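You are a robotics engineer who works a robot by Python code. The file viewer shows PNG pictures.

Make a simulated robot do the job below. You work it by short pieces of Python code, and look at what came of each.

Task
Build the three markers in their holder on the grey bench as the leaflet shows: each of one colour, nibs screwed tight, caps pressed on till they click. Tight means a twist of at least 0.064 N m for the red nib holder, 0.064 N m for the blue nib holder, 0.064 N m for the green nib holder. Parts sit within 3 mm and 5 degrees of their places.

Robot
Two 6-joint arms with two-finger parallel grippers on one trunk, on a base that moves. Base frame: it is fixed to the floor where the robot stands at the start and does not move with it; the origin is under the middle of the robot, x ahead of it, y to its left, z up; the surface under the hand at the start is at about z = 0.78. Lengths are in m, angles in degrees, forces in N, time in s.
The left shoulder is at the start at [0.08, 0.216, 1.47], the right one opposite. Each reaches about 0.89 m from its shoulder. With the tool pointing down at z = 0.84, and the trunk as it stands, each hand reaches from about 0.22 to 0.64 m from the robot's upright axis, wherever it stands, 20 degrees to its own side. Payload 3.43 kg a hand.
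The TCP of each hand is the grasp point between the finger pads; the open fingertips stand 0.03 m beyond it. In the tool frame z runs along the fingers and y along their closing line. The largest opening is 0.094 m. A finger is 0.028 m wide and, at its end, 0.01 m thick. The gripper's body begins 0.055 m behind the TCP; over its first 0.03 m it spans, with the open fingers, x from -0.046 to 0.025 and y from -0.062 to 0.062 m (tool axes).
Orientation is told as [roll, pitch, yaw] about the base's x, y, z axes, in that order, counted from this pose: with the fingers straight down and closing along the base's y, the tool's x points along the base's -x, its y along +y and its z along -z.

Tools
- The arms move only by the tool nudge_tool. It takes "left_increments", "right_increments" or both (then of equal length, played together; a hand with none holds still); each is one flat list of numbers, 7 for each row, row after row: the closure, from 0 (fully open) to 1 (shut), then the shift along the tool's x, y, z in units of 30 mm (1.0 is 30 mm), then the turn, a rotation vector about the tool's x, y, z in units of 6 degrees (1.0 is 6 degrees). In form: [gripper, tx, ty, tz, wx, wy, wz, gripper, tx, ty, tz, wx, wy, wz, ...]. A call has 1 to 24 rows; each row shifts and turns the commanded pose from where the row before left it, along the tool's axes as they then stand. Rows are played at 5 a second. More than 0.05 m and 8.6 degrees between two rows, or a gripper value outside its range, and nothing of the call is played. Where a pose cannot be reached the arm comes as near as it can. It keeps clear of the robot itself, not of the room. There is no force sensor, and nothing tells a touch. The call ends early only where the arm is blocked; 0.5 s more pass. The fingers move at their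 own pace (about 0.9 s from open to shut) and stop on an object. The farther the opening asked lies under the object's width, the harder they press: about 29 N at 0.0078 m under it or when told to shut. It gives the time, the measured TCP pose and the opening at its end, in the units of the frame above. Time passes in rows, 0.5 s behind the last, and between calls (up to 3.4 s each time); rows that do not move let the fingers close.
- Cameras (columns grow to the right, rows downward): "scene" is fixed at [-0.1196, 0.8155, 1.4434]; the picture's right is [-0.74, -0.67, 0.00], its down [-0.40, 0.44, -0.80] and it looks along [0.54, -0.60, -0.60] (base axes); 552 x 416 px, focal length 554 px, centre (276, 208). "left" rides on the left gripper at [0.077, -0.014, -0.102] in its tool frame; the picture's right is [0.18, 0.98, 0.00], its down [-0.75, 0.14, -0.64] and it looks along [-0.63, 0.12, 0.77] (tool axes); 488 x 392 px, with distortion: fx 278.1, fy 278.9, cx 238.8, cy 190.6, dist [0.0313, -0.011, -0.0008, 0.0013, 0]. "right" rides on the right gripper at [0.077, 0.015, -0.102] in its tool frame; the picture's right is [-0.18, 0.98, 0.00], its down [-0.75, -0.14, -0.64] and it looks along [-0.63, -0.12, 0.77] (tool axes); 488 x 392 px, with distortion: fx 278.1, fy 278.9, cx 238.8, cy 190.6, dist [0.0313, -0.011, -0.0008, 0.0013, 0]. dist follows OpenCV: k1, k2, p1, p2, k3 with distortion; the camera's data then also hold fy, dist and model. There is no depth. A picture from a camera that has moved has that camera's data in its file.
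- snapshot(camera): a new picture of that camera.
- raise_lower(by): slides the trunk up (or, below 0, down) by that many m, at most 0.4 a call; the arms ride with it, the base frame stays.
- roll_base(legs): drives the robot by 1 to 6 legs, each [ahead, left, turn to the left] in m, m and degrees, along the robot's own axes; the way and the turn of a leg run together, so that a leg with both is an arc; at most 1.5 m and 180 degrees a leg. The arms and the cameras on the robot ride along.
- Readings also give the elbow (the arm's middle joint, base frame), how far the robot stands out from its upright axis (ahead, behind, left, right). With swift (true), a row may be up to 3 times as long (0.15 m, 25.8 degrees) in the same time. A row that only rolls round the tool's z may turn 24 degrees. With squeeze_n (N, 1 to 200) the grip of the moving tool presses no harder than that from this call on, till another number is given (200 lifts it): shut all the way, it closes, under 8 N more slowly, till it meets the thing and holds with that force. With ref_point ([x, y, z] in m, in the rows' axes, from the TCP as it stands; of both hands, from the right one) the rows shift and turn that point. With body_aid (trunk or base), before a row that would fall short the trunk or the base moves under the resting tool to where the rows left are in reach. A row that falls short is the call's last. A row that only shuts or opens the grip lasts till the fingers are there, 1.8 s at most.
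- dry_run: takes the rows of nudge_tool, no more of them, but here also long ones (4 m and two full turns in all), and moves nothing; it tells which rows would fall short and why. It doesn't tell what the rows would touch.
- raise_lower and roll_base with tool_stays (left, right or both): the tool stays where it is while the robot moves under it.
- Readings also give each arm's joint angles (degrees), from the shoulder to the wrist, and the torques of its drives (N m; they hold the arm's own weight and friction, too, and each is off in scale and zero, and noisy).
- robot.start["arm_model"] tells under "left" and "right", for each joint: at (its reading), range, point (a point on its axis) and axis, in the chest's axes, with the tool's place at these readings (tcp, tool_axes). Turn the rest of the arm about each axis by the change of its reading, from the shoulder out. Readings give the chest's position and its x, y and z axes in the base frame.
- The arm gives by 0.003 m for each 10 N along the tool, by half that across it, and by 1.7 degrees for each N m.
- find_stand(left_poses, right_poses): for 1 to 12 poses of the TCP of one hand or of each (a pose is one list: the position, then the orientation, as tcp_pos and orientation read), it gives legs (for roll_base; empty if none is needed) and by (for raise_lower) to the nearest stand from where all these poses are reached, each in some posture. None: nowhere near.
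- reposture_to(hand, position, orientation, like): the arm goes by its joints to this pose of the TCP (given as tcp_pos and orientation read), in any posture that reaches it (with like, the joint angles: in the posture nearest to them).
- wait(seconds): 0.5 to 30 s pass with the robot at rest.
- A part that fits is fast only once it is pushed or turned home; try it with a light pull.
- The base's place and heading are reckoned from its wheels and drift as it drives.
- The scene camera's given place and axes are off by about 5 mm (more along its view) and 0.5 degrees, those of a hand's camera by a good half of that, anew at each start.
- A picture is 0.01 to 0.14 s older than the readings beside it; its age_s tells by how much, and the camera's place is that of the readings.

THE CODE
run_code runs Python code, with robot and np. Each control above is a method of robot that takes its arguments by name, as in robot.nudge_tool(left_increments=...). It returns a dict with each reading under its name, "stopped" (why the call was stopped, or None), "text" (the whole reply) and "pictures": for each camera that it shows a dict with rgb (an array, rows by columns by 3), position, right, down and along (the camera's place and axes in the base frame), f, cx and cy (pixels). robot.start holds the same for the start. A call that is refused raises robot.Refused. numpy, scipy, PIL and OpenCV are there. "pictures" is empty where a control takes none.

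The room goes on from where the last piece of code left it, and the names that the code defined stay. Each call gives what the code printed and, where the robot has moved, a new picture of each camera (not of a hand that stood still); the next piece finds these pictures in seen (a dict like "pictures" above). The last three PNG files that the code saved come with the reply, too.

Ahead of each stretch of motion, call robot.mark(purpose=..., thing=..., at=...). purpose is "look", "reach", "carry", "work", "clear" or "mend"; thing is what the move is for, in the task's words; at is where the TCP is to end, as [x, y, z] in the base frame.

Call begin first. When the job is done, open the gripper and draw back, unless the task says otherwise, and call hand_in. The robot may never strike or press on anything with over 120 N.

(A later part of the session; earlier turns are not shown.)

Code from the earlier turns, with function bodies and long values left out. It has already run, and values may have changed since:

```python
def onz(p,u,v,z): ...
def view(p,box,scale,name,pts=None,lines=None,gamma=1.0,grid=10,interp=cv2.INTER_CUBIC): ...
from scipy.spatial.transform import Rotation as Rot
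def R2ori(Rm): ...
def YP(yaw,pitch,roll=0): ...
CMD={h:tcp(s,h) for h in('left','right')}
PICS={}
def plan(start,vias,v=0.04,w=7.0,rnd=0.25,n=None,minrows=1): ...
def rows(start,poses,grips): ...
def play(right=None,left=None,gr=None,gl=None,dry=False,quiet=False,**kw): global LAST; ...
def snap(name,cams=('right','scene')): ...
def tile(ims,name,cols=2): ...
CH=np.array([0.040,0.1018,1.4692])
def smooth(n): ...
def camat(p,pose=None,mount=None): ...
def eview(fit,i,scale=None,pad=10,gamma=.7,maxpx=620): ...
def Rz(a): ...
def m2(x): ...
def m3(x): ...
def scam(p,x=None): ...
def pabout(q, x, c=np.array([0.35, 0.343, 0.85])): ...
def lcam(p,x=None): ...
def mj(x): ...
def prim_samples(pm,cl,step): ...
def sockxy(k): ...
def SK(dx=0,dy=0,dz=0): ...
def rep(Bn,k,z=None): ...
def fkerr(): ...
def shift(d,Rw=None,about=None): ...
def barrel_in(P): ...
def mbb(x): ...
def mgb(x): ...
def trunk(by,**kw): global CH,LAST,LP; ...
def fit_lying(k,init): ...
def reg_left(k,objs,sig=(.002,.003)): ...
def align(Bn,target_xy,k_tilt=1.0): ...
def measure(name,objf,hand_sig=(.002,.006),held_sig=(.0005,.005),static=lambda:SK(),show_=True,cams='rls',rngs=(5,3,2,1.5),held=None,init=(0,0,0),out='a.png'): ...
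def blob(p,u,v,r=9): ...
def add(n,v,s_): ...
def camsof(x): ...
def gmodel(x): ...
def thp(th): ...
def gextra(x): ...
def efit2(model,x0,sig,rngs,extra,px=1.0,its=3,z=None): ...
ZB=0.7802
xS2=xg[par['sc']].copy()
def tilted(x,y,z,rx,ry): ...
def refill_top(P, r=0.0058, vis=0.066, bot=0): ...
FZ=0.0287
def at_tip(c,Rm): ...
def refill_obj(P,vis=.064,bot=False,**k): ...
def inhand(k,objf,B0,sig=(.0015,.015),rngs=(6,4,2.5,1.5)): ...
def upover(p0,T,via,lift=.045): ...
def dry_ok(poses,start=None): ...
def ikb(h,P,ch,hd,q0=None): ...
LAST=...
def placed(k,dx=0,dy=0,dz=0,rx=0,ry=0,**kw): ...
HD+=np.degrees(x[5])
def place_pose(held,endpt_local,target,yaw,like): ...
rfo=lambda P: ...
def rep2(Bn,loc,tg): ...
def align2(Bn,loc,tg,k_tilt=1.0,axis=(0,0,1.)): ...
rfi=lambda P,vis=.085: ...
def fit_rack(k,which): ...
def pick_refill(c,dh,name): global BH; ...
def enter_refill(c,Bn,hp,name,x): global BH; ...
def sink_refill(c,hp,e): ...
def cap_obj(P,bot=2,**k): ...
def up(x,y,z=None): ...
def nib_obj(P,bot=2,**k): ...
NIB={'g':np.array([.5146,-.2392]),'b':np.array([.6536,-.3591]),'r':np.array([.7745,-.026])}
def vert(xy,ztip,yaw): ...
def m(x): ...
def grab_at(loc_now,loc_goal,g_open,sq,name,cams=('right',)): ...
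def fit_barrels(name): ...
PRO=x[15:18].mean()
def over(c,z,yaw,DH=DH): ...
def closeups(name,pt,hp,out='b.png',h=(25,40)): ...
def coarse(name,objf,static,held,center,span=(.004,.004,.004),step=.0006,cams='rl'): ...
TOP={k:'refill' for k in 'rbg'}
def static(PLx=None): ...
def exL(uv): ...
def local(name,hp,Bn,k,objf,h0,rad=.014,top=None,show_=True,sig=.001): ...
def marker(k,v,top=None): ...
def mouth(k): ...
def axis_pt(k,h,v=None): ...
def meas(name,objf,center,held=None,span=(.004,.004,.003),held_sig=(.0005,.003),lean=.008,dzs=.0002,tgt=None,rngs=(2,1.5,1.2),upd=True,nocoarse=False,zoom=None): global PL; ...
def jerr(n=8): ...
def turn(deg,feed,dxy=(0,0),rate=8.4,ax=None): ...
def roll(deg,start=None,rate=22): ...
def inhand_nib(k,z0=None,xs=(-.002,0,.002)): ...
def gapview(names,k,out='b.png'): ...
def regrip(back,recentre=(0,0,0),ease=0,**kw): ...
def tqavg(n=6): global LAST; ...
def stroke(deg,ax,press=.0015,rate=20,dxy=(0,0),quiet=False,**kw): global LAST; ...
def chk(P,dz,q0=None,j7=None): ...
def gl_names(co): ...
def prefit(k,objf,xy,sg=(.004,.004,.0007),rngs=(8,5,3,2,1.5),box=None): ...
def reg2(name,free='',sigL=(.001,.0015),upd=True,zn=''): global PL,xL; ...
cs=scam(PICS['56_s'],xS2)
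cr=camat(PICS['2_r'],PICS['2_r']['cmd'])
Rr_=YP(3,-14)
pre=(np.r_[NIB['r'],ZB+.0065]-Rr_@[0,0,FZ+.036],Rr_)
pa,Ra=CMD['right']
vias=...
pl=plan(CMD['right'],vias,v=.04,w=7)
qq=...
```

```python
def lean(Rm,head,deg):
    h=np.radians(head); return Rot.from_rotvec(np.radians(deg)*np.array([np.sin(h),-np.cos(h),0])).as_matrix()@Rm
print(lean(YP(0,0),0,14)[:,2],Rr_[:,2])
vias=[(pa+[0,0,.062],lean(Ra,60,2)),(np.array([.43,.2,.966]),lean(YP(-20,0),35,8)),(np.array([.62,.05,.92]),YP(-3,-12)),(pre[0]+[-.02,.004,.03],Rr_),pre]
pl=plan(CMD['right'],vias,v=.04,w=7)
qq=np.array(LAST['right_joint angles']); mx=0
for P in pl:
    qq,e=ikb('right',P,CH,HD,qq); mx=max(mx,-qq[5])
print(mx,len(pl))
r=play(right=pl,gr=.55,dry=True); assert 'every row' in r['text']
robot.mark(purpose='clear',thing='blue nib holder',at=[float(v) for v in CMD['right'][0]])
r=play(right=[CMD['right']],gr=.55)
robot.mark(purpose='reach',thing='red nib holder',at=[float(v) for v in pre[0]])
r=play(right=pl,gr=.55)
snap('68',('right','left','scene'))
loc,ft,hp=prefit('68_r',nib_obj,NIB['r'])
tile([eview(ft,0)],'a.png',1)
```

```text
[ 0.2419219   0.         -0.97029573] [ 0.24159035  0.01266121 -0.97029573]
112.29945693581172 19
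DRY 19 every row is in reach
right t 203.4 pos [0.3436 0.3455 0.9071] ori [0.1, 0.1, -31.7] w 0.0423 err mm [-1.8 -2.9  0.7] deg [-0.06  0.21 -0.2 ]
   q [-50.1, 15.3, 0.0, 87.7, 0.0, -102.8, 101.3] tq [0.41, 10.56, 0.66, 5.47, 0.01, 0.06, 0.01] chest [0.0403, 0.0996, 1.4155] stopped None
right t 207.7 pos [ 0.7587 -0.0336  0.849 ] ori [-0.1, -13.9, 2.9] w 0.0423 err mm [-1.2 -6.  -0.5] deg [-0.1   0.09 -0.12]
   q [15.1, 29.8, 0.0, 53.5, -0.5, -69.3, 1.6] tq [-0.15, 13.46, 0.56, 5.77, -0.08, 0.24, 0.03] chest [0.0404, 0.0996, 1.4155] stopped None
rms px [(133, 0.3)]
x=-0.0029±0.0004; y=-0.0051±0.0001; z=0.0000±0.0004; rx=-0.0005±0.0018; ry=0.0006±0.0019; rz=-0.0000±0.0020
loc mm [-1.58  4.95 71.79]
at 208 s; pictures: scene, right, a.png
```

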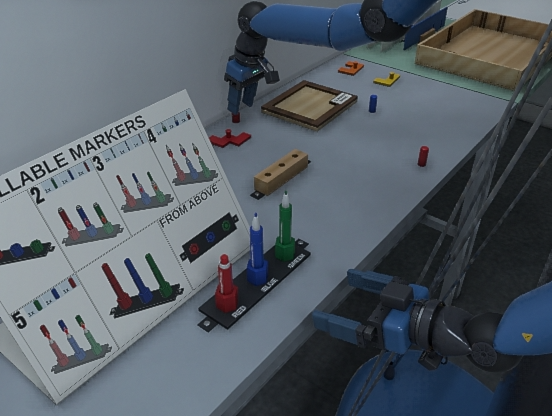

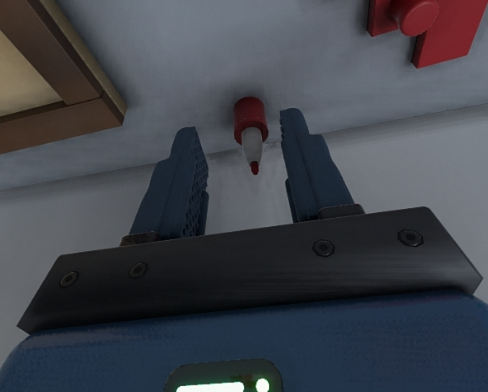

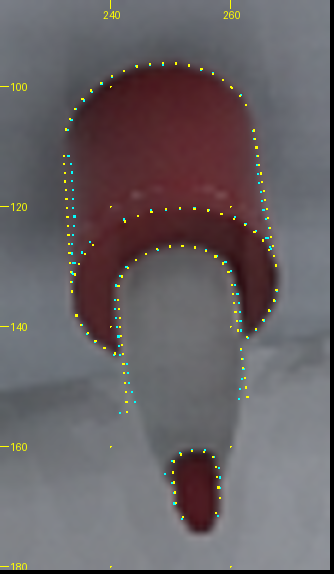

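```python
goal_=np.array([.0025,.0012,FZ+.0068])
p_,R_=CMD['right']; G=(p_+R_@(loc[0]-goal_),R_); print(G[0],chk(G,0,j7=0))
pl=[(p_+(G[0]-p_)*[u,min(1,1.7*u),u],R_) for u in smooth(5)]
robot.mark(purpose='reach',thing='red nib holder',at=[float(v) for v in G[0]])
r=play(right=pl+[pl[-1]]*2,gr=[.55]*6+[1.0],squeeze_n=10)
snap('69',('right','scene'))
B0=(np.array([.0025,0,goal_[2]]),R_.T)
P,ft=inhand('69_r',nib_obj,B0,sig=(.0015,.01),rngs=(4,3,2,1.5)); print((P[0]*1000).round(2),np.degrees((R_@P[1])[:2,2]).round(2))
tile([eview(ft,0)],'a.png',1)
```

```text
[ 0.77239286 -0.02320536  0.81524785] (array([ 14.3,  37. ,   0. ,  34.9,  -0.6, -57.9,   2.5]), np.float64(0.0))
right t 211.2 pos [ 0.7713 -0.0283  0.8164] ori [-0.1, -13.9, 2.9] w 0.0206 err mm [-1.1 -5.1  1.2] deg [-0.1   0.09 -0.12]
   q [14.6, 36.7, 0.0, 35.3, -0.7, -58.1, 2.3] tq [0.32, 14.31, 0.71, 5.1, 0.02, 0.23, -0.01] chest [0.0401, 0.0995, 1.4155] stopped None
rms px [(107, 0.28)]
x=0.0015±0.0003; y=-0.0000±0.0002; z=0.0007±0.0005; rx=-0.0038±0.0041; ry=-0.0069±0.0068; rz=0.0000±0.0010
[ 3.98 -0.   36.21] [-0.39 -0.23]
at 211 s; pictures: scene, right, a.png
```

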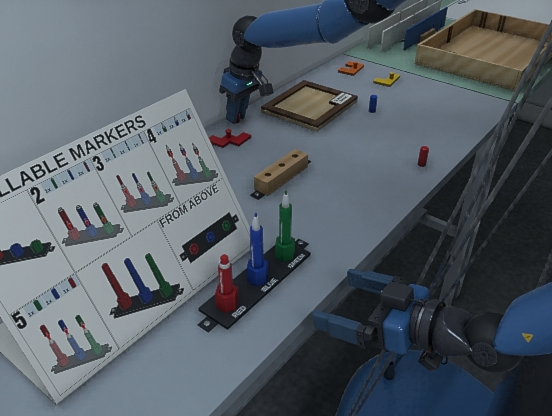

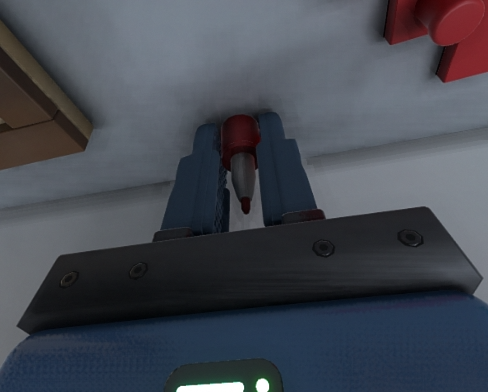

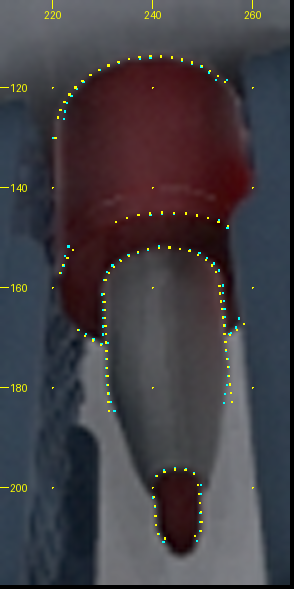

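```python
BH=(P[0]+[-.0002,0,0],R_.T)
xx,ft=reg2('68','b',zn='b')
DH=np.array([0,-.002,-.0012])
Rg=Rz(137)@R_
goal=(mouth('r')+[0,0,PRO+.005]-Rg@BH[0]-DH,Rg); print(goal[0],R2ori(Rg))
pa,Ra=CMD['right']
vias=[(pa+[-.012,0,.055],Ra),(np.array([.6,.05,.925]),Rz(40)@Ra),(np.array([.43,.2,.968]),Rz(90)@Ra),(np.array([.358,.385,.973]),Rz(130)@Ra),(goal[0]+[0,-.002,.016],Rg),goal]
pl=plan(CMD['right'],vias,v=.044,w=8.3); print(len(pl))
qq=np.array(LAST['right_joint angles'])
for Q in pl:
    qq,e=ikb('right',Q,CH,HD,qq); b_=Q[0]+Q[1]@BH[0]; cam_=Q[0]+Q[1]@[.1,0.015,-.09]
    print(b_.round(3),qq.round(0),round(e,2),'g',np.linalg.norm(b_[:2]-mouth('g')[:2]).round(3),'b',np.linalg.norm(b_[:2]-mouth('b')[:2]).round(3),'cam-leaf',(.41+.565*(cam_[2]-.78)-cam_[0]).round(3))
c_=mouth('r')
for a in range(0,230,25):
    Rm=Rz(-a)@Rg; qq,e=ikb('right',(c_-Rm@BH[0]-[0,0,.002],Rm),CH,HD,qq); print(a,qq.round(0),round(e,2))
```

```text
rms px [(439, 0.29), (384, 0.3)]
dL [ 0.31  0.39 -0.55] [-0.    0.02 -0.02] dS [-0.08  0.14 -0.13] dZNIB [-0.   -0.12  0.  ]
r [-0.4 -0.5  0.7 -2.7  1.5] 2.1
b [-1.1  0.6  0.9  7.1 13.9] 0.0
g [ 1.  -0.1  1.3  4.5 -5.7] -5.6
[0.34649658 0.4193409  0.93254937] [  0. -14. 140.]
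20
[ 0.774 -0.023  0.796] [ 14.  34.   0.  44.  -1. -64.   2.] 0.0 g 0.514 b 0.564 cam-leaf -0.174
[ 0.764 -0.021  0.825] [ 14.  29.   0.  57.  -0. -72.   2.] 0.0 g 0.505 b 0.555 cam-leaf -0.148
[ 0.736 -0.009  0.844] [ 13.  24.   0.  69.   1. -79.  -4.] 0.0 g 0.475 b 0.527 cam-leaf -0.11
[0.703 0.007 0.855] [ 12.  18.   0.  80.   3. -84. -11.] 0.0 g 0.439 b 0.491 cam-leaf -0.072
[0.67  0.023 0.867] [ 10.  14.   0.  88.   4. -89. -17.] 0.0 g 0.402 b 0.456 cam-leaf -0.037
[0.637 0.041 0.877] [  8.  10.   0.  96.   6. -92. -23.] 0.0 g 0.366 b 0.421 cam-leaf -0.006
[0.605 0.06  0.887] [  5.   6.   0. 101.   7. -96. -28.] 0.0 g 0.329 b 0.385 cam-leaf 0.021
[0.575 0.082 0.896] [  2.   4.   0. 106.   8. -98. -32.] 0.0 g 0.292 b 0.348 cam-leaf 0.045
[0.545 0.105 0.903] [  -2.    2.    0.  110.    9. -101.  -36.] 0.0 g 0.254 b 0.311 cam-leaf 0.066
[0.516 0.13  0.911] [  -7.    0.    0.  113.    9. -103.  -39.] 0.0 g 0.216 b 0.274 cam-leaf 0.084
[0.488 0.156 0.918] [ -12.   -0.    0.  115.   10. -105.  -41.] 0.0 g 0.177 b 0.236 cam-leaf 0.1
[0.461 0.183 0.924] [ -18.   -0.    0.  116.   11. -106.  -44.] 0.0 g 0.14 b 0.199 cam-leaf 0.112
[0.438 0.213 0.928] [ -23.    1.    0.  116.   11. -107.  -46.] 0.0 g 0.103 b 0.16 cam-leaf 0.121
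[0.417 0.246 0.932] [ -29.    4.    0.  113.   12. -108.  -49.] 0.0 g 0.069 b 0.121 cam-leaf 0.125
[0.399 0.282 0.934] [ -33.    7.    0.  109.   12. -108.  -52.] 0.0 g 0.047 b 0.082 cam-leaf 0.127
[0.383 0.32  0.935] [ -38.   11.    0.  104.   13. -108.  -56.] 0.0 g 0.058 b 0.044 cam-leaf 0.126
[0.367 0.357 0.936] [ -42.   16.    0.   97.   13. -107.  -60.] 0.0 g 0.088 b 0.023 cam-leaf 0.126
[0.353 0.394 0.931] [ -45.   21.    0.   89.   14. -105.  -65.] 0.0 g 0.124 b 0.049 cam-leaf 0.123
[0.343 0.419 0.912] [ -47.   24.    0.   81.   14. -101.  -70.] 0.0 g 0.149 b 0.073 cam-leaf 0.113
[0.343 0.423 0.897] [-47.  25.   0.  78.  14. -98. -71.] 0.0 g 0.152 b 0.077 cam-leaf 0.104
0 [-47.  24.   0.  75.  13. -95. -72.] 0.0
25 [-49.  20.   0.  80.  10. -91. -46.] 0.0
50 [-51.  18.   0.  83.   5. -89. -19.] 0.0
75 [-54.  18.   0.  84.  -2. -88.   8.] 0.0
100 [-57.  19.   0.  82.  -8. -90.  35.] 0.0
125 [-58.  22.   0.  77. -12. -93.  62.] 0.0
150 [-59.  27.   0.  71. -14. -97.  87.] 0.0
175 [ -59.   31.    0.   63.  -13. -100.  112.] 0.0
200 [ -57.   35.    0.   56.  -10. -102.  136.] 0.0
225 [ -55.   38.    0.   51.   -5. -102.  159.] 0.0
at 211 s; pictures: none, as the robot has not moved
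```

```python
def tpose(yaw,z,c='r'):
    Rm=Rz(yaw-3)@R_; return (np.r_[mouth(c)[:2],z]-Rm@BH[0]-DH,Rm)
seq=[v for v in vias[:4]]+[tpose(y,.878) for y in range(140,-80,-15)]
r=robot.dry_run(right_increments=rows(CMD['right'],seq,np.ones(len(seq)))); print(r['text'])
for y in (200,190,180,170,160):
    for nm,xy,z in (('r hi',mouth('r')[:2],.936),('mid',(.358,.385),.936),('r lo',mouth('r')[:2],.896)):
        Rm=Rz(y-3)@R_; print(y,nm,chk((np.r_[xy,z]-Rm@BH[0],Rm),0,j7=-110))
```

```text
right hand would fall short: row 13, 14, 15, 16, 17, 18, 19 (row 13: the arm would meet the robot's body; short by 0.002 m and 16.0 degrees; another posture of the arm reaches the last pose; with body_aid the robot looks for a place from which the rows are in reach)
200 r hi (array([ -48.6,   34.6,    0. ,   68. ,   11.2, -111.7, -128.6]), np.float64(0.0))
200 mid (array([ -45.6,   29.7,    0. ,   76.1,   11. , -115. , -131. ]), np.float64(2.22))
200 r lo (array([ -48.6,   34.2,    0. ,   61.4,   10.7, -104.9, -130. ]), np.float64(0.0))
190 r hi (array([ -48. ,   33.1,    0. ,   70.5,   12.6, -110.8, -118.8]), np.float64(0.0))
190 mid (array([ -44.9,   28.5,    0. ,   78.3,   12.5, -114.5, -121.1]), np.float64(0.0))
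190 r lo (array([ -48. ,   32.7,    0. ,   64.1,   12.2, -104.1, -120.3]), np.float64(0.0))
180 r hi (array([ -47.5,   31.6,    0. ,   73.1,   13.7, -109.7, -108.9]), np.float64(0.0))
180 mid (array([ -44.3,   27.1,    0. ,   80.5,   13.7, -113.3, -111.3]), np.float64(0.0))
180 r lo (array([ -47.5,   31. ,    0. ,   66.9,   13.2, -103.1, -110.6]), np.float64(0.0))
170 r hi (array([ -47.2,   30. ,    0. ,   75.8,   14.4, -108.5,  -99. ]), np.float64(0.0))
170 mid (array([ -44. ,   25.7,    0. ,   82.9,   14.5, -112. , -101.5]), np.float64(0.0))
170 r lo (array([ -47.2,   29.3,    0. ,   69.8,   13.9, -102. , -100.7]), np.float64(0.0))
160 r hi (array([ -47. ,   28.4,    0. ,   78.5,   14.7, -107.2,  -89.1]), np.float64(0.0))
160 mid (array([ -43.7,   24.2,    0. ,   85.3,   14.9, -110.5,  -91.6]), np.float64(0.0))
160 r lo (array([ -47. ,   27.5,    0. ,   72.6,   14.2, -100.7,  -90.9]), np.float64(0.0))
at 211 s; pictures: scene
```

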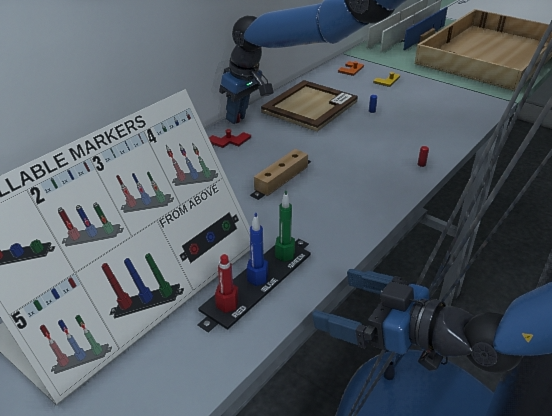

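```python
def tp(xy,z,yaw):
    Rm=Rz(yaw-3)@R_; return (np.r_[xy,z]-Rm@BH[0],Rm)
mr=mouth('r')
goal=tpose(225,mr[2]+PRO+.005)
vias=[(pa+[-.012,0,.055],Ra),tp((.6,.05),.89,55),tp((.435,.19),.932,125),tp((.36,.37),.937,170),tp(mr[:2]+[.001,-.004],.927,200),goal]
pl=plan(CMD['right'],vias,v=.046,w=8.5); print(len(pl))
qq=np.array(LAST['right_joint angles'])
for Q in pl:
    qq,e=ikb('right',Q,CH,HD,qq); b_=Q[0]+Q[1]@BH[0]; cam_=Q[0]+Q[1]@[.105,0.015,-.09]
    print(b_.round(3),qq.round(0),round(e,2),'g',np.linalg.norm(b_[:2]-mouth('g')[:2]).round(3),'b',np.linalg.norm(b_[:2]-mouth('b')[:2]).round(3),'cam y',cam_[1].round(2),'leaf',(.41+.565*(cam_[2]-.78)-cam_[0]).round(3))
seq=pl[1::2]+[goal]+[tpose(y,.878) for y in (225,180,135,90,60,42)]
r=robot.dry_run(right_increments=rows(CMD['right'],seq,np.ones(len(seq)))); print(r['text'])
```

```text
29
[ 0.774 -0.023  0.797] [ 14.  34.   0.  44.  -1. -64.   2.] 0.0 g 0.513 b 0.564 cam y -0.01 leaf -0.17
[ 0.764 -0.021  0.827] [ 14.  29.   0.  57.  -0. -73.   1.] 0.0 g 0.505 b 0.555 cam y -0.02 leaf -0.143
[ 0.74  -0.012  0.843] [ 14.  24.   0.  68.   1. -79.  -5.] 0.0 g 0.48 b 0.531 cam y -0.02 leaf -0.11
[0.714 0.    0.852] [ 13.  20.   0.  77.   3. -83. -13.] 0.0 g 0.451 b 0.503 cam y -0.03 leaf -0.081
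[0.687 0.012 0.861] [ 12.  16.   0.  84.   5. -87. -20.] 0.0 g 0.422 b 0.476 cam y -0.03 leaf -0.055
[0.66  0.025 0.87 ] [ 11.  13.   0.  90.   6. -90. -27.] 0.0 g 0.394 b 0.448 cam y -0.04 leaf -0.031
[0.634 0.038 0.878] [  9.  10.   0.  95.   8. -94. -33.] 0.0 g 0.366 b 0.421 cam y -0.04 leaf -0.012
[0.61  0.052 0.886] [  8.   8.   0. 100.   9. -97. -40.] 0.0 g 0.338 b 0.394 cam y -0.04 leaf 0.004
[0.587 0.067 0.893] [  6.   6.   0. 103.  10. -99. -45.] 0.0 g 0.31 b 0.368 cam y -0.04 leaf 0.016
[0.564 0.082 0.899] [   3.    4.    0.  106.   12. -102.  -51.] 0.0 g 0.283 b 0.341 cam y -0.03 leaf 0.025
[0.543 0.099 0.904] [   0.    3.    0.  109.   12. -104.  -56.] 0.0 g 0.257 b 0.315 cam y -0.02 leaf 0.031
[0.523 0.116 0.91 ] [  -3.    3.    0.  110.   13. -107.  -61.] 0.0 g 0.23 b 0.289 cam y -0.01 leaf 0.036
[0.503 0.133 0.915] [  -6.    2.    0.  112.   14. -109.  -65.] 0.0 g 0.204 b 0.264 cam y 0.0 leaf 0.04
[0.483 0.15  0.92 ] [  -9.    2.    0.  113.   15. -111.  -70.] 0.0 g 0.178 b 0.238 cam y 0.02 leaf 0.043
[0.464 0.169 0.924] [ -13.    3.    0.  113.   15. -112.  -74.] 0.0 g 0.151 b 0.212 cam y 0.04 leaf 0.046
[0.446 0.192 0.928] [ -18.    4.    0.  112.   15. -114.  -78.] 0.0 g 0.122 b 0.183 cam y 0.07 leaf 0.049
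[0.429 0.217 0.931] [ -23.    6.    0.  111.   15. -115.  -81.] 0.0 g 0.093 b 0.152 cam y 0.11 leaf 0.051
[0.413 0.246 0.933] [ -27.    8.    0.  108.   16. -115.  -85.] 1.95 g 0.065 b 0.119 cam y 0.15 leaf 0.053
[0.398 0.279 0.934] [ -32.   11.    0.  104.   16. -115.  -89.] 2.29 g 0.046 b 0.084 cam y 0.2 leaf 0.055
[0.384 0.313 0.935] [ -36.   16.    0.   98.   15. -115.  -93.] 0.89 g 0.052 b 0.049 cam y 0.25 leaf 0.058
[0.371 0.343 0.936] [ -40.   20.    0.   92.   15. -115.  -99.] 0.0 g 0.075 b 0.024 cam y 0.29 leaf 0.062
[0.361 0.368 0.935] [ -43.   24.    0.   86.   14. -114. -105.] 0.0 g 0.098 b 0.026 cam y 0.34 leaf 0.066
[0.354 0.387 0.933] [ -45.   27.    0.   80.   14. -113. -112.] 0.0 g 0.116 b 0.041 cam y 0.37 leaf 0.069
[0.349 0.4   0.93 ] [ -46.   30.    0.   75.   13. -112. -120.] 0.0 g 0.13 b 0.054 cam y 0.41 leaf 0.072
[0.346 0.411 0.926] [ -48.   33.    0.   69.   11. -111. -128.] 0.0 g 0.14 b 0.065 cam y 0.44 leaf 0.075
[0.344 0.417 0.918] [ -49.   35.    0.   65.   10. -110. -136.] 0.0 g 0.147 b 0.071 cam y 0.46 leaf 0.078
[0.343 0.42  0.908] [ -50.   36.    0.   60.    8. -108. -144.] 0.0 g 0.15 b 0.074 cam y 0.48 leaf 0.081
[0.343 0.422 0.9  ] [ -50.   37.    0.   57.    7. -107. -151.] 0.0 g 0.151 b 0.076 cam y 0.5 leaf 0.085
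[0.343 0.423 0.897] [ -51.   38.    0.   55.    6. -106. -154.] 0.0 g 0.152 b 0.077 cam y 0.5 leaf 0.087
right hand would fall short: row 9, 10 (row 9: joint 5 at its end (1 is at the shoulder); short by 0.02 m and 6.0 degrees; another posture of the arm reaches the last pose; with body_aid the robot looks for a place from which the rows are in reach)
at 211 s; pictures: scene
```

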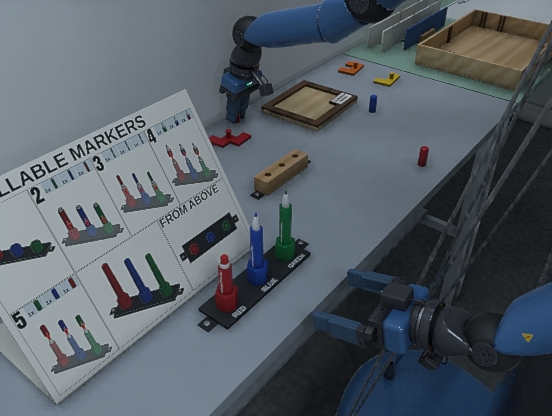

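```python
def tp(xy,z,yaw,ln=(0,0)):
    Rm=lean(Rz(yaw-3)@R_,*ln); return (np.r_[xy,z]-Rm@BH[0],Rm)
vias=[(pa+[-.012,0,.055],Ra),tp((.6,.05),.89,55),tp((.435,.19),.932,125,(45,5)),tp((.36,.37),.938,170,(65,4)),tp(mr[:2]+[.001,-.004],.927,200),goal]
pl=plan(CMD['right'],vias,v=.046,w=8.4); print(len(pl))
qq=np.array(LAST['right_joint angles']); mx=0
for Q in pl:
    qq,e=ikb('right',Q,CH,HD,qq); mx=max(mx,-qq[5])
print(mx)
seq=pl[1::2]+[goal]+[tpose(y,.878) for y in (225,180,135,90,60,42)]
r=robot.dry_run(right_increments=rows(CMD['right'],seq,np.ones(len(seq)))); print(r['text']); assert 'every row' in r['text']
robot.mark(purpose='carry',thing='red nib holder',at=[float(v) for v in goal[0]])
r=play(right=pl,gr=1.0)
snap('70',('right','left','scene'))
hp,Bn,xx=meas('70',nib_obj,DH,tgt='r',held_sig=(.0005,.006))
e=rep2(Bn,[0,0,0],mouth('r')+[0,0,PRO])
```

```text
30
112.1836391343774
every row is in reach
right t 218.3 pos [0.3463 0.4235 0.9346] ori [0.2, -14.0, -135.0] w 0.0206 err mm [ 0.1 -2.7  2.1] deg [-0.14 -0.14  0.05]
   q [-50.6, 37.4, 0.0, 56.0, 5.9, -106.1, -153.9] tq [0.2, 15.36, 0.55, 5.6, 0.02, -0.14, -0.04] chest [0.0403, 0.0998, 1.4155] stopped None
rms [(713, 0.29), (837, 0.27), (358, 0.3)] hand d [ 2.11 -1.31  0.08] [-0.11  0.13 -0.17] held d [ 0.17  0.18 -0.99] [-0.2  -0.14  0.05] xr 0.81
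barrel r [-0.5 -0.5  0.6 -4.1  3.2] 1.7
end [0.345  0.4214 0.8975] off mm [2.36 0.72 7.27] tilt deg [0.09 0.35]
at 218 s; pictures: scene, right, a.png
```

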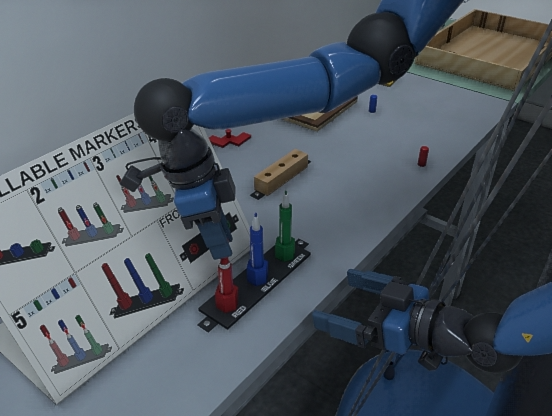

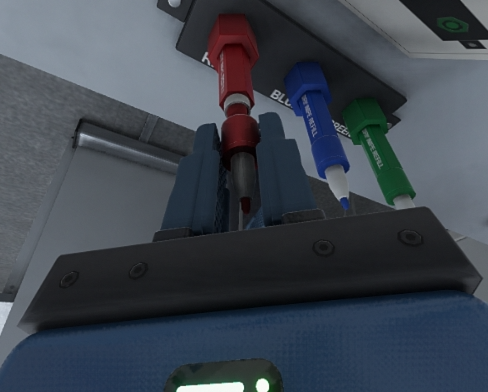

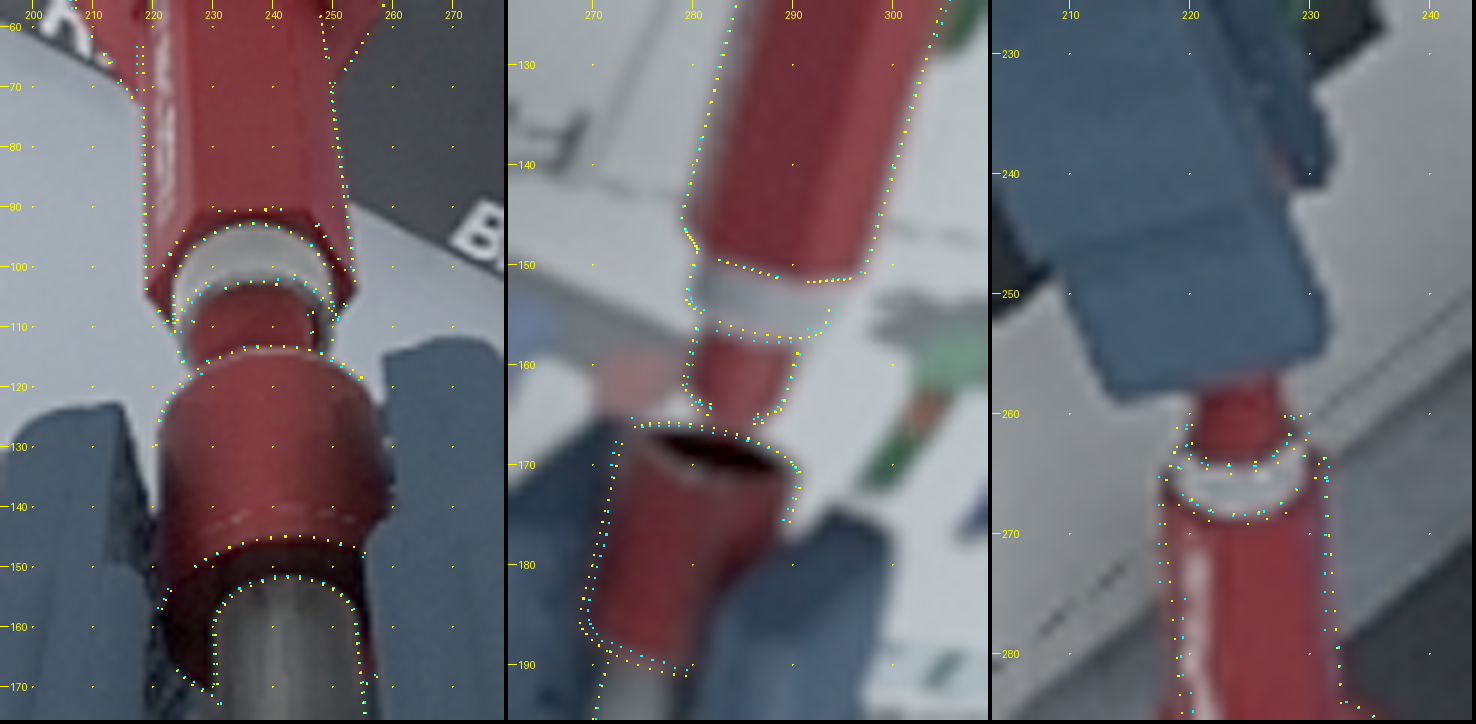

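```python
BH=(BH[0]+xx[6:9]*[1,.5,.7],BH[1])
dzt=mouth('r')[2]+.0015-e[2]; print(dzt)
pl=[shift([-.0020,-.0006,z]) for z in (-.0015,-.004,-.008,-.012,-.0155,dzt)]
robot.mark(purpose='carry',thing='red nib holder',at=[float(v) for v in pl[-1][0]])
r=play(right=pl,gr=1.0)
snap('71',('right','left','scene'))
hp,Bn,xx=meas('71',nib_obj,xx[:3],tgt='r',held_sig=(.0005,.006))
e=rep2(Bn,[0,0,0],mouth('r')); print(sockxy('r'))
```

```text
-0.017566990892678547
right t 219.8 pos [0.3426 0.4223 0.9155] ori [0.2, -13.9, -135.1] w 0.0206 err mm [-1.6 -3.3  0.5] deg [-0.07 -0.21 -0.05]
   q [-50.9, 37.5, 0.0, 52.6, 5.9, -102.7, -153.9] tq [0.04, 14.34, 0.55, 5.15, 0.06, -0.31, 0.02] chest [0.0403, 0.0997, 1.4155] stopped None
rms [(634, 0.26), (804, 0.27), (314, 0.28)] hand d [ 0.65 -1.46 -1.03] [-0.07  0.07 -0.18] held d [0.29 0.01 0.22] [-0.21 -0.3   0.05] xr 0.01
barrel r [-0.6 -0.5  0.6 -1.2  2.4] 2.1
end [0.3417 0.4209 0.8783] off mm [-0.83  0.36 -0.14] tilt deg [0.14 0.44]
[0.34286739 0.42085118]
at 220 s; pictures: scene, right, a.png
```

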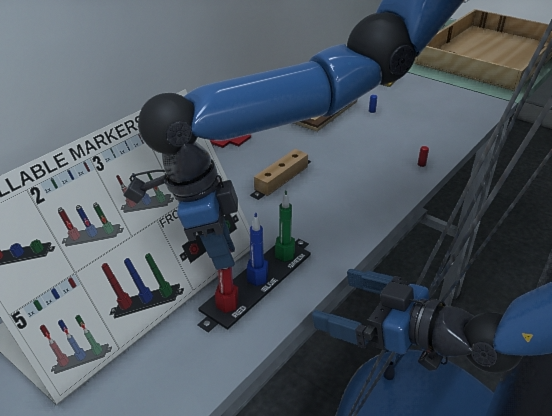

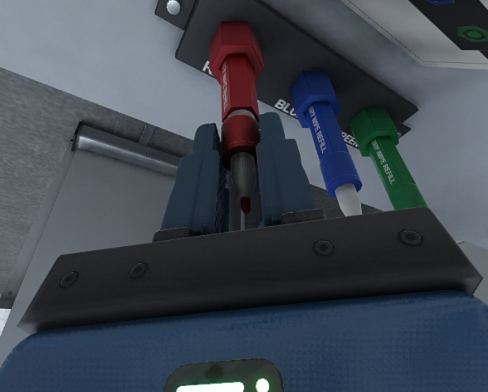

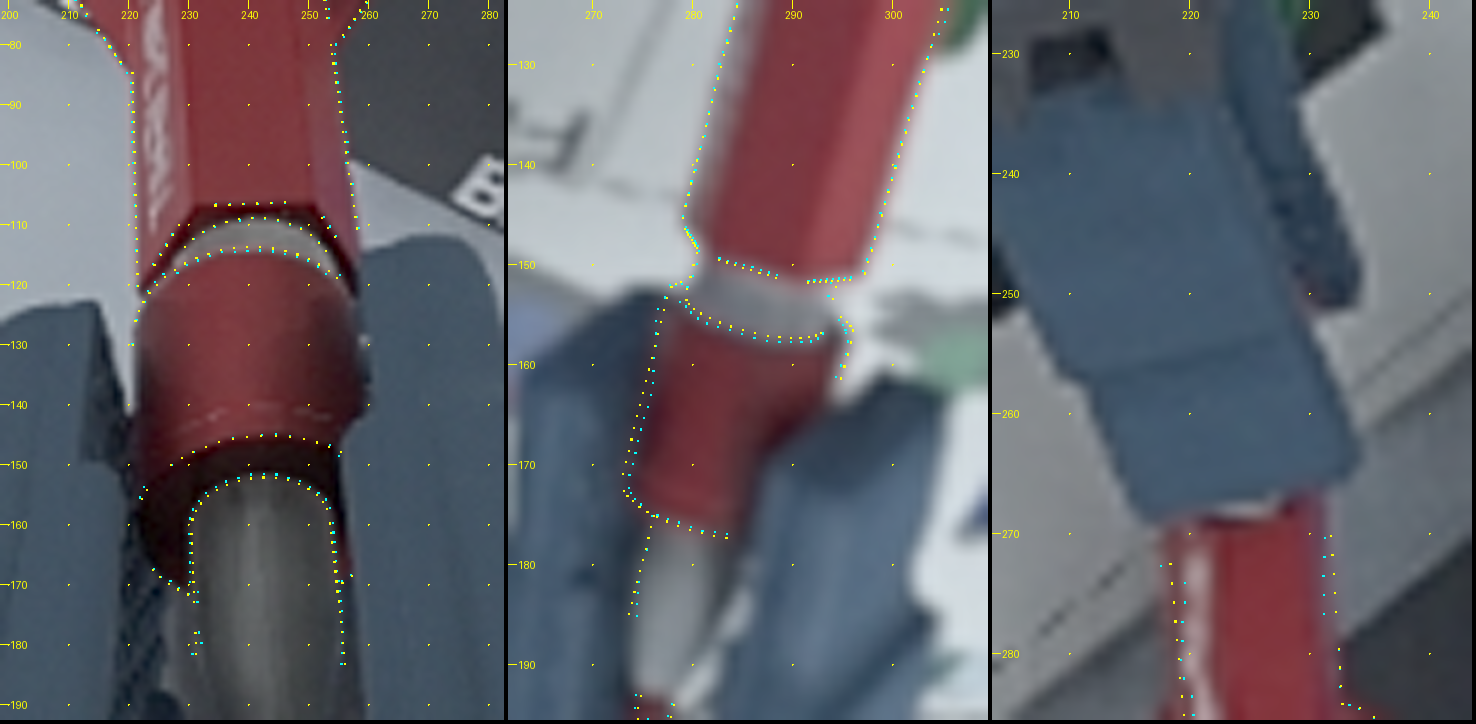

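```python
a0=shift([.0006,-.0002,-.0022])
keep=CMD['right']; CMD['right']=a0; tl=turn(182,.0024,dxy=(.0006,.0006),rate=8.55,ax=BH[0]); CMD['right']=keep
pl=[a0]+tl; print(len(pl))
r=play(right=pl,gr=1.0,dry=True); assert 'every row' in r['text']
robot.mark(purpose='work',thing='red nib holder',at=[float(v) for v in pl[-1][0]])
r=play(right=pl,gr=1.0)
snap('72',('right','left','scene'))
hp,Bn,xx=meas('72',nib_obj,np.array([0,-.002,0]),tgt='r',held_sig=(.0008,.015),lean=.012,dzs=.0006)
e=rep2(Bn,[0,0,0],mouth('r')); print(sockxy('r'))
gapview([70,71,72],'r')
```

```text
24
DRY 24 every row is in reach
right t 224.9 pos [0.3359 0.4149 0.9125] ori [-0.2, -14.2, 42.6] w 0.0206 err mm [-2.8 -4.4  2.1] deg [-0.01 -0.28 -0.45]
   q [-56.7, 19.1, 0.0, 82.1, -7.9, -89.5, 32.8] tq [0.2, 10.38, 0.58, 4.63, 0.26, -0.08, 0.0] chest [0.0401, 0.0993, 1.4155] stopped None
rms [(485, 0.3), (783, 0.28), (271, 0.27)] hand d [ 0.61 -1.7   0.78] [-0.   -0.05 -0.13] held d [ 0.33 -0.01 -0.1 ] [-0.19 -0.1   0.05] xr 0.61
barrel r [-0.7 -0.4  0.3 -0.4  6.6] -1.9
end [0.3425 0.4206 0.8758] off mm [-0.25  0.18 -2.36] tilt deg [ 0.01 -0.2 ]
[0.34286739 0.42085118]
at 225 s; pictures: scene, right, a.png, b.png
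```

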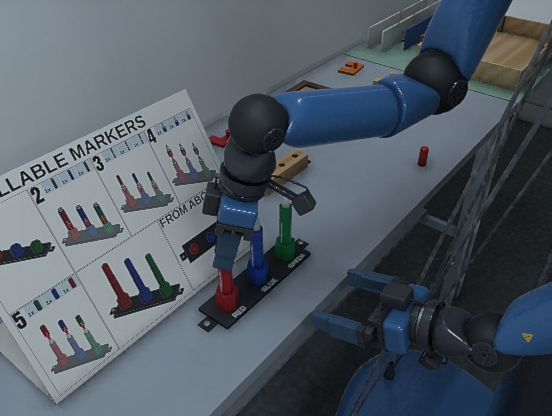

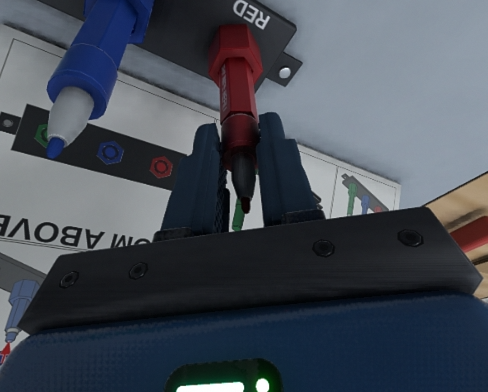

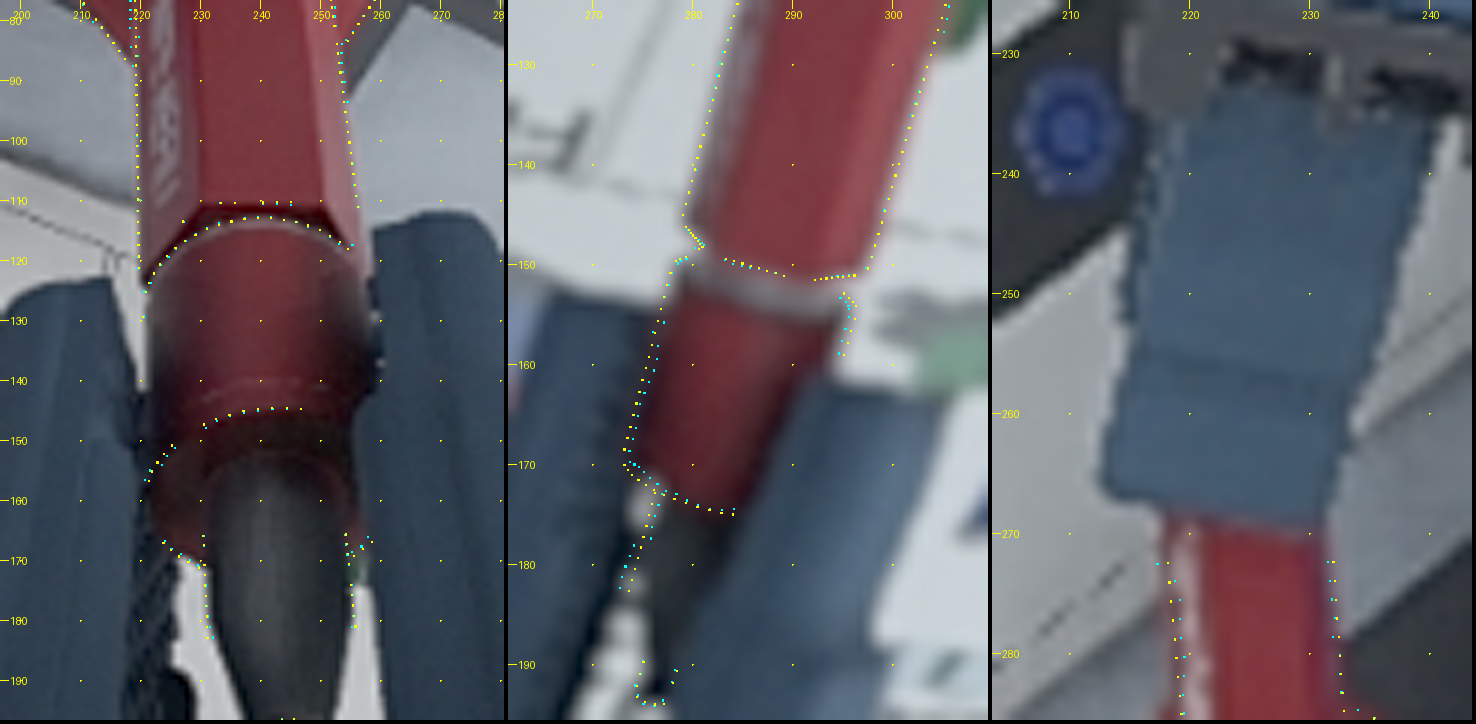

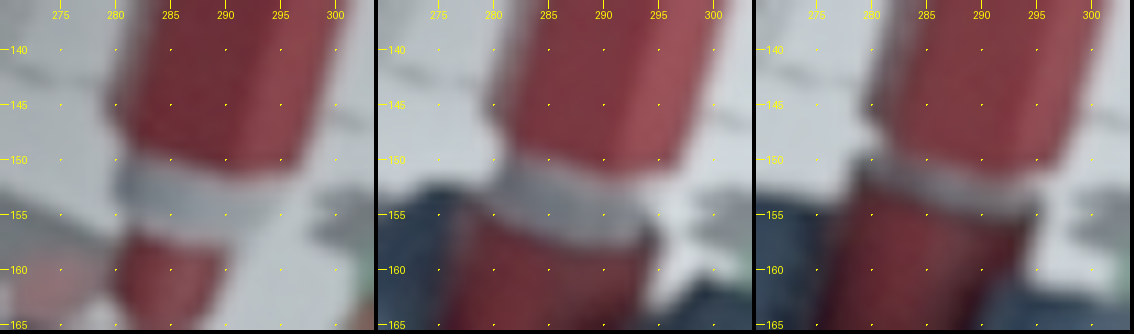

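```python
pa,Ra=CMD['right']
tgt=(np.array([.3423,.4225,.9118]),YP(43,0))
st=plan(CMD['right'],[tgt],n=2); st=[((pa+tgt[0])/2,YP(43,-7)),tgt]
rl=roll(-191,tgt,23.5)
pl=[CMD['right']]+st+rl+[rl[-1]]; g_=[.66]*(len(pl)-1)+[1.0]
r=play(right=pl,gr=g_,dry=True); assert 'every row' in r['text']
robot.mark(purpose='work',thing='red nib holder',at=[float(v) for v in tgt[0]])
r=play(right=pl,gr=g_)
snap('73',('right','left','scene'))
BH=(np.array([0,0,.035]),np.diag([-1.,1,-1]))
P,ft=inhand_nib('73_r'); tile([eview(ft,0)],'a.png',1); print(r['right joints allow a turn about the tool\'s z of'])
gapview([72,73],'r')
```

```text
DRY 14 every row is in reach
right t 229.9 pos [0.3407 0.4186 0.9122] ori [0.1, -0.1, -126.3] w 0.0209 err mm [-1.6 -3.9  0.4] deg [-0.14 -0.02 -0.3 ]
   q [-53.3, 27.3, 0.0, 70.3, -0.1, -97.8, -161.0] tq [0.6, 13.81, 0.63, 5.37, 0.04, 0.03, -0.04] chest [0.0404, 0.0997, 1.4155] stopped None
in hand [ 0.35  0.09 35.01] 76
[330.0, -10.0]
at 230 s; pictures: scene, right, a.png, b.png
```

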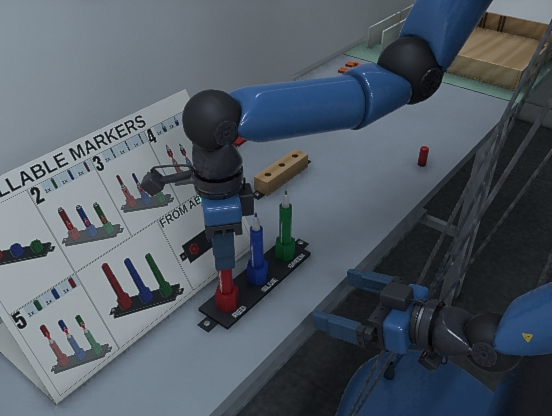

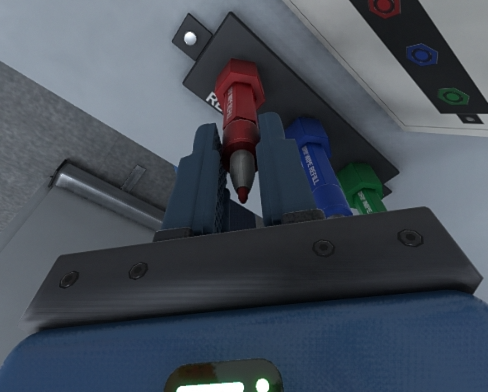

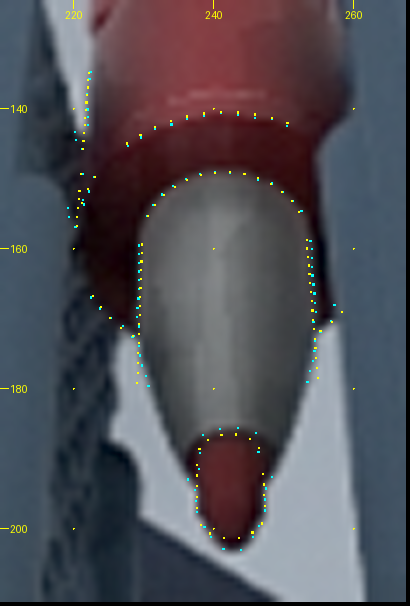

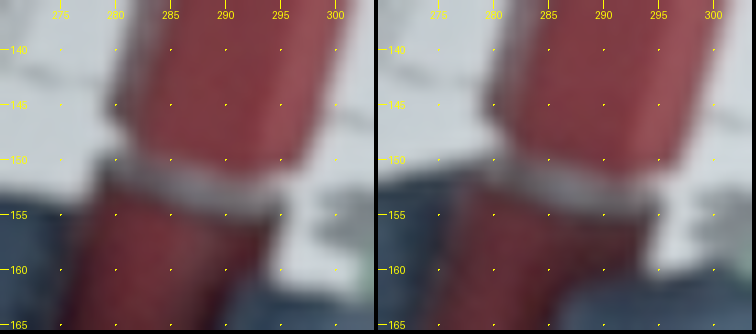

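```python
robot.mark(purpose='work',thing='red nib holder',at=[float(v) for v in CMD['right'][0]+[0,0,-.004]])
AX=np.array([P[0][0]-.0003,0,.035])
r=stroke(327.5,AX,press=.0018); assert not r['stopped']
snap('74',('right','left'))
P,ft=inhand_nib('74_r')
r=regrip(331); assert not r['stopped']
snap('75',('right','left'))
P,ft=inhand_nib('75_r'); AX=np.array([P[0][0]-.0003,0,.035])
if abs(AX[0])<.002:
    r=stroke(331,AX,press=.0018)
    snap('76',('right','left','scene'))
    P,ft=inhand_nib('76_r')
    gapview([73,74,75,76],'r')
```

```text
right t 234.5 pos [0.3411 0.4182 0.9122] ori [0.0, 0.2, -93.5] w 0.0209 err mm [-1.2 -4.3  2.2] deg [ 0.2  -0.01 -0.  ]
   q [-53.3, 26.9, 0.0, 71.0, -0.1, -97.6, 166.2] tq [-0.09, 13.01, 0.75, 5.55, 0.14, -0.27, -0.09] chest [0.0405, 0.0999, 1.4155] stopped None
in hand [ 0.56 -0.02 34.66] 76
right t 240.5 pos [0.3404 0.4171 0.9128] ori [0.0, -0.1, -122.6] w 0.021 err mm [-1.9 -5.4  2.8] deg [-0.08  0.05 -0.1 ]
   q [-53.2, 27.0, 0.0, 71.0, 0.0, -97.9, -164.7] tq [0.74, 13.4, 0.63, 5.11, 0.0, 0.08, -0.03] chest [0.0402, 0.0996, 1.4155] stopped None
in hand [ 2.75  0.19 35.63] 79
at 241 s; pictures: scene, right
```

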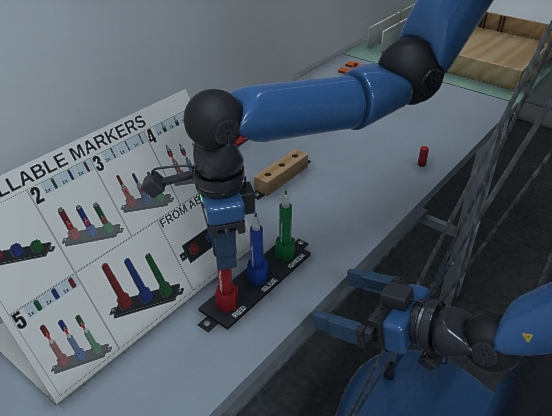

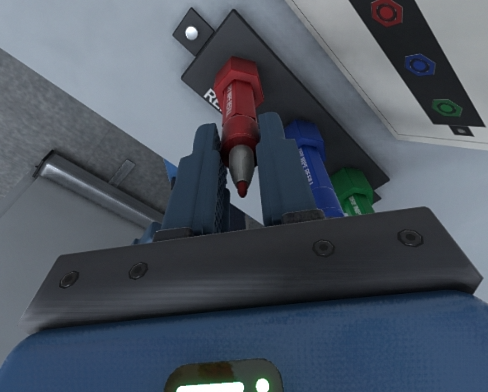

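```python
snap('75',('scene',))
BH=(P[0]+[-.0003,0,0],np.diag([-1.,1,-1]))
hp,Bn,xx=meas('75',nib_obj,np.array([0,-.003,.001]),tgt='r',held_sig=(.0008,.01),lean=.015,dzs=.0006)
e=rep2(Bn,[0,0,0],mouth('r')); print(sockxy('r'),BH[0])
gapview([73,74,75],'r')
```

```text
rms [(398, 0.27), (774, 0.26), (298, 0.25)] hand d [-0.49 -4.1   0.13] [ 0.09 -0.05 -0.19] held d [ 0.03  0.13 -0.43] [-0.21 -0.22 -0.  ] xr 0.37
barrel r [-0.7 -0.4  0.1  1.7 10.7] -0.3
end [0.3435 0.4204 0.8749] off mm [ 0.33  0.04 -2.93] tilt deg [-0.1   0.21]
[0.34286739 0.42085118] [0.00244803 0.00018796 0.03562792]
at 241 s; pictures: a.png, b.png
```

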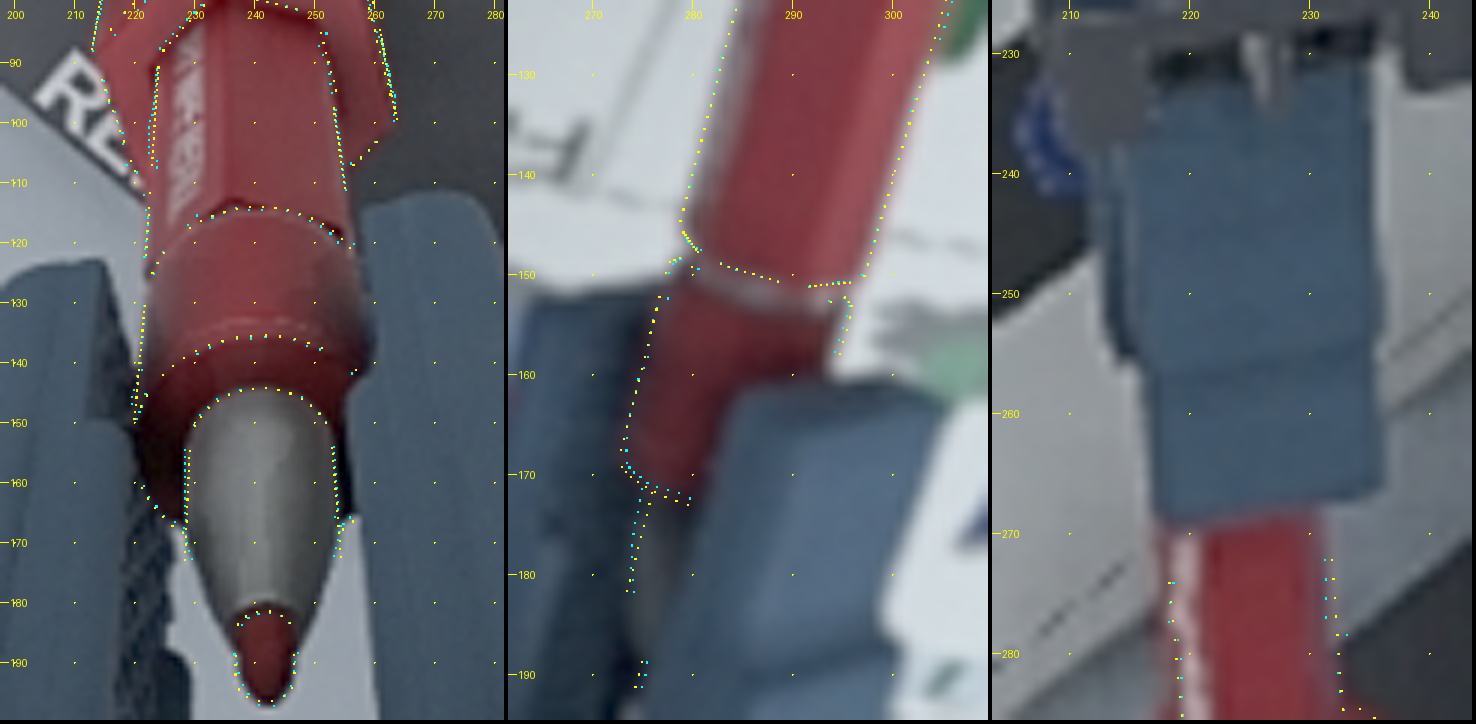

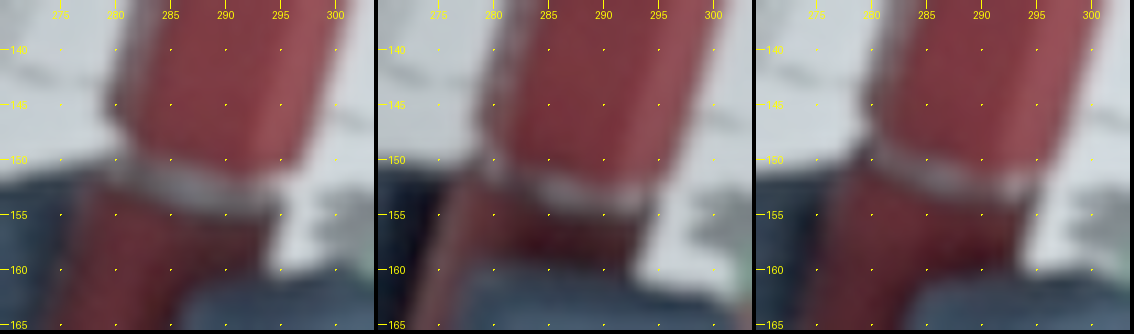

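```python
AX=np.array([.0024,0,.035])
r=stroke(330.5,AX,press=.0018,dxy=(-.0004,-.0003))
snap('76',('right','left','scene'))
P,ft=inhand_nib('76_r',xs=(0,.002,.004)); BH=(P[0]+[-.0003,0,0],np.diag([-1.,1,-1]))
hp,Bn,xx=meas('76',nib_obj,np.array([0,-.003,.001]),tgt='r',held_sig=(.0008,.01),lean=.015,dzs=.0006)
e=rep2(Bn,[0,0,0],mouth('r')); print(sockxy('r'),BH[0],hp[0],CMD['right'][0])
gapview([73,74,75,76],'r')
```

```text
right t 245.4 pos [0.3423 0.4178 0.9114] ori [-0.2, -0.1, -93.0] w 0.021 err mm [-0.8 -4.   3.2] deg [-0.09  0.2  -0.  ]
   q [-53.1, 27.3, 0.0, 70.1, 0.0, -97.6, 165.7] tq [1.38, 13.07, 0.58, 4.69, -0.08, 0.61, -0.06] chest [0.0399, 0.0992, 1.4156] stopped None
in hand [ 2.72 -0.09 35.54] 81
rms [(292, 0.31), (751, 0.27), (312, 0.27)] hand d [ 0.32 -3.01  1.26] [ 0.12  0.07 -0.11] held d [-0.71  0.17 -0.06] [-0.02 -0.23 -0.  ] xr 0.81
barrel r [-0.7 -0.3  1.6 -5.1 17. ] -5.3
end [0.3435 0.4206 0.874 ] off mm [-0.16 -0.47 -5.39] tilt deg [0.06 0.12]
[0.34286739 0.42085118] [ 0.00241936 -0.00009076  0.03554429] [0.34341127 0.41881232 0.9094617 ] [0.34309167 0.42181746 0.9082    ]
at 245 s; pictures: scene, right, a.png, b.png
```

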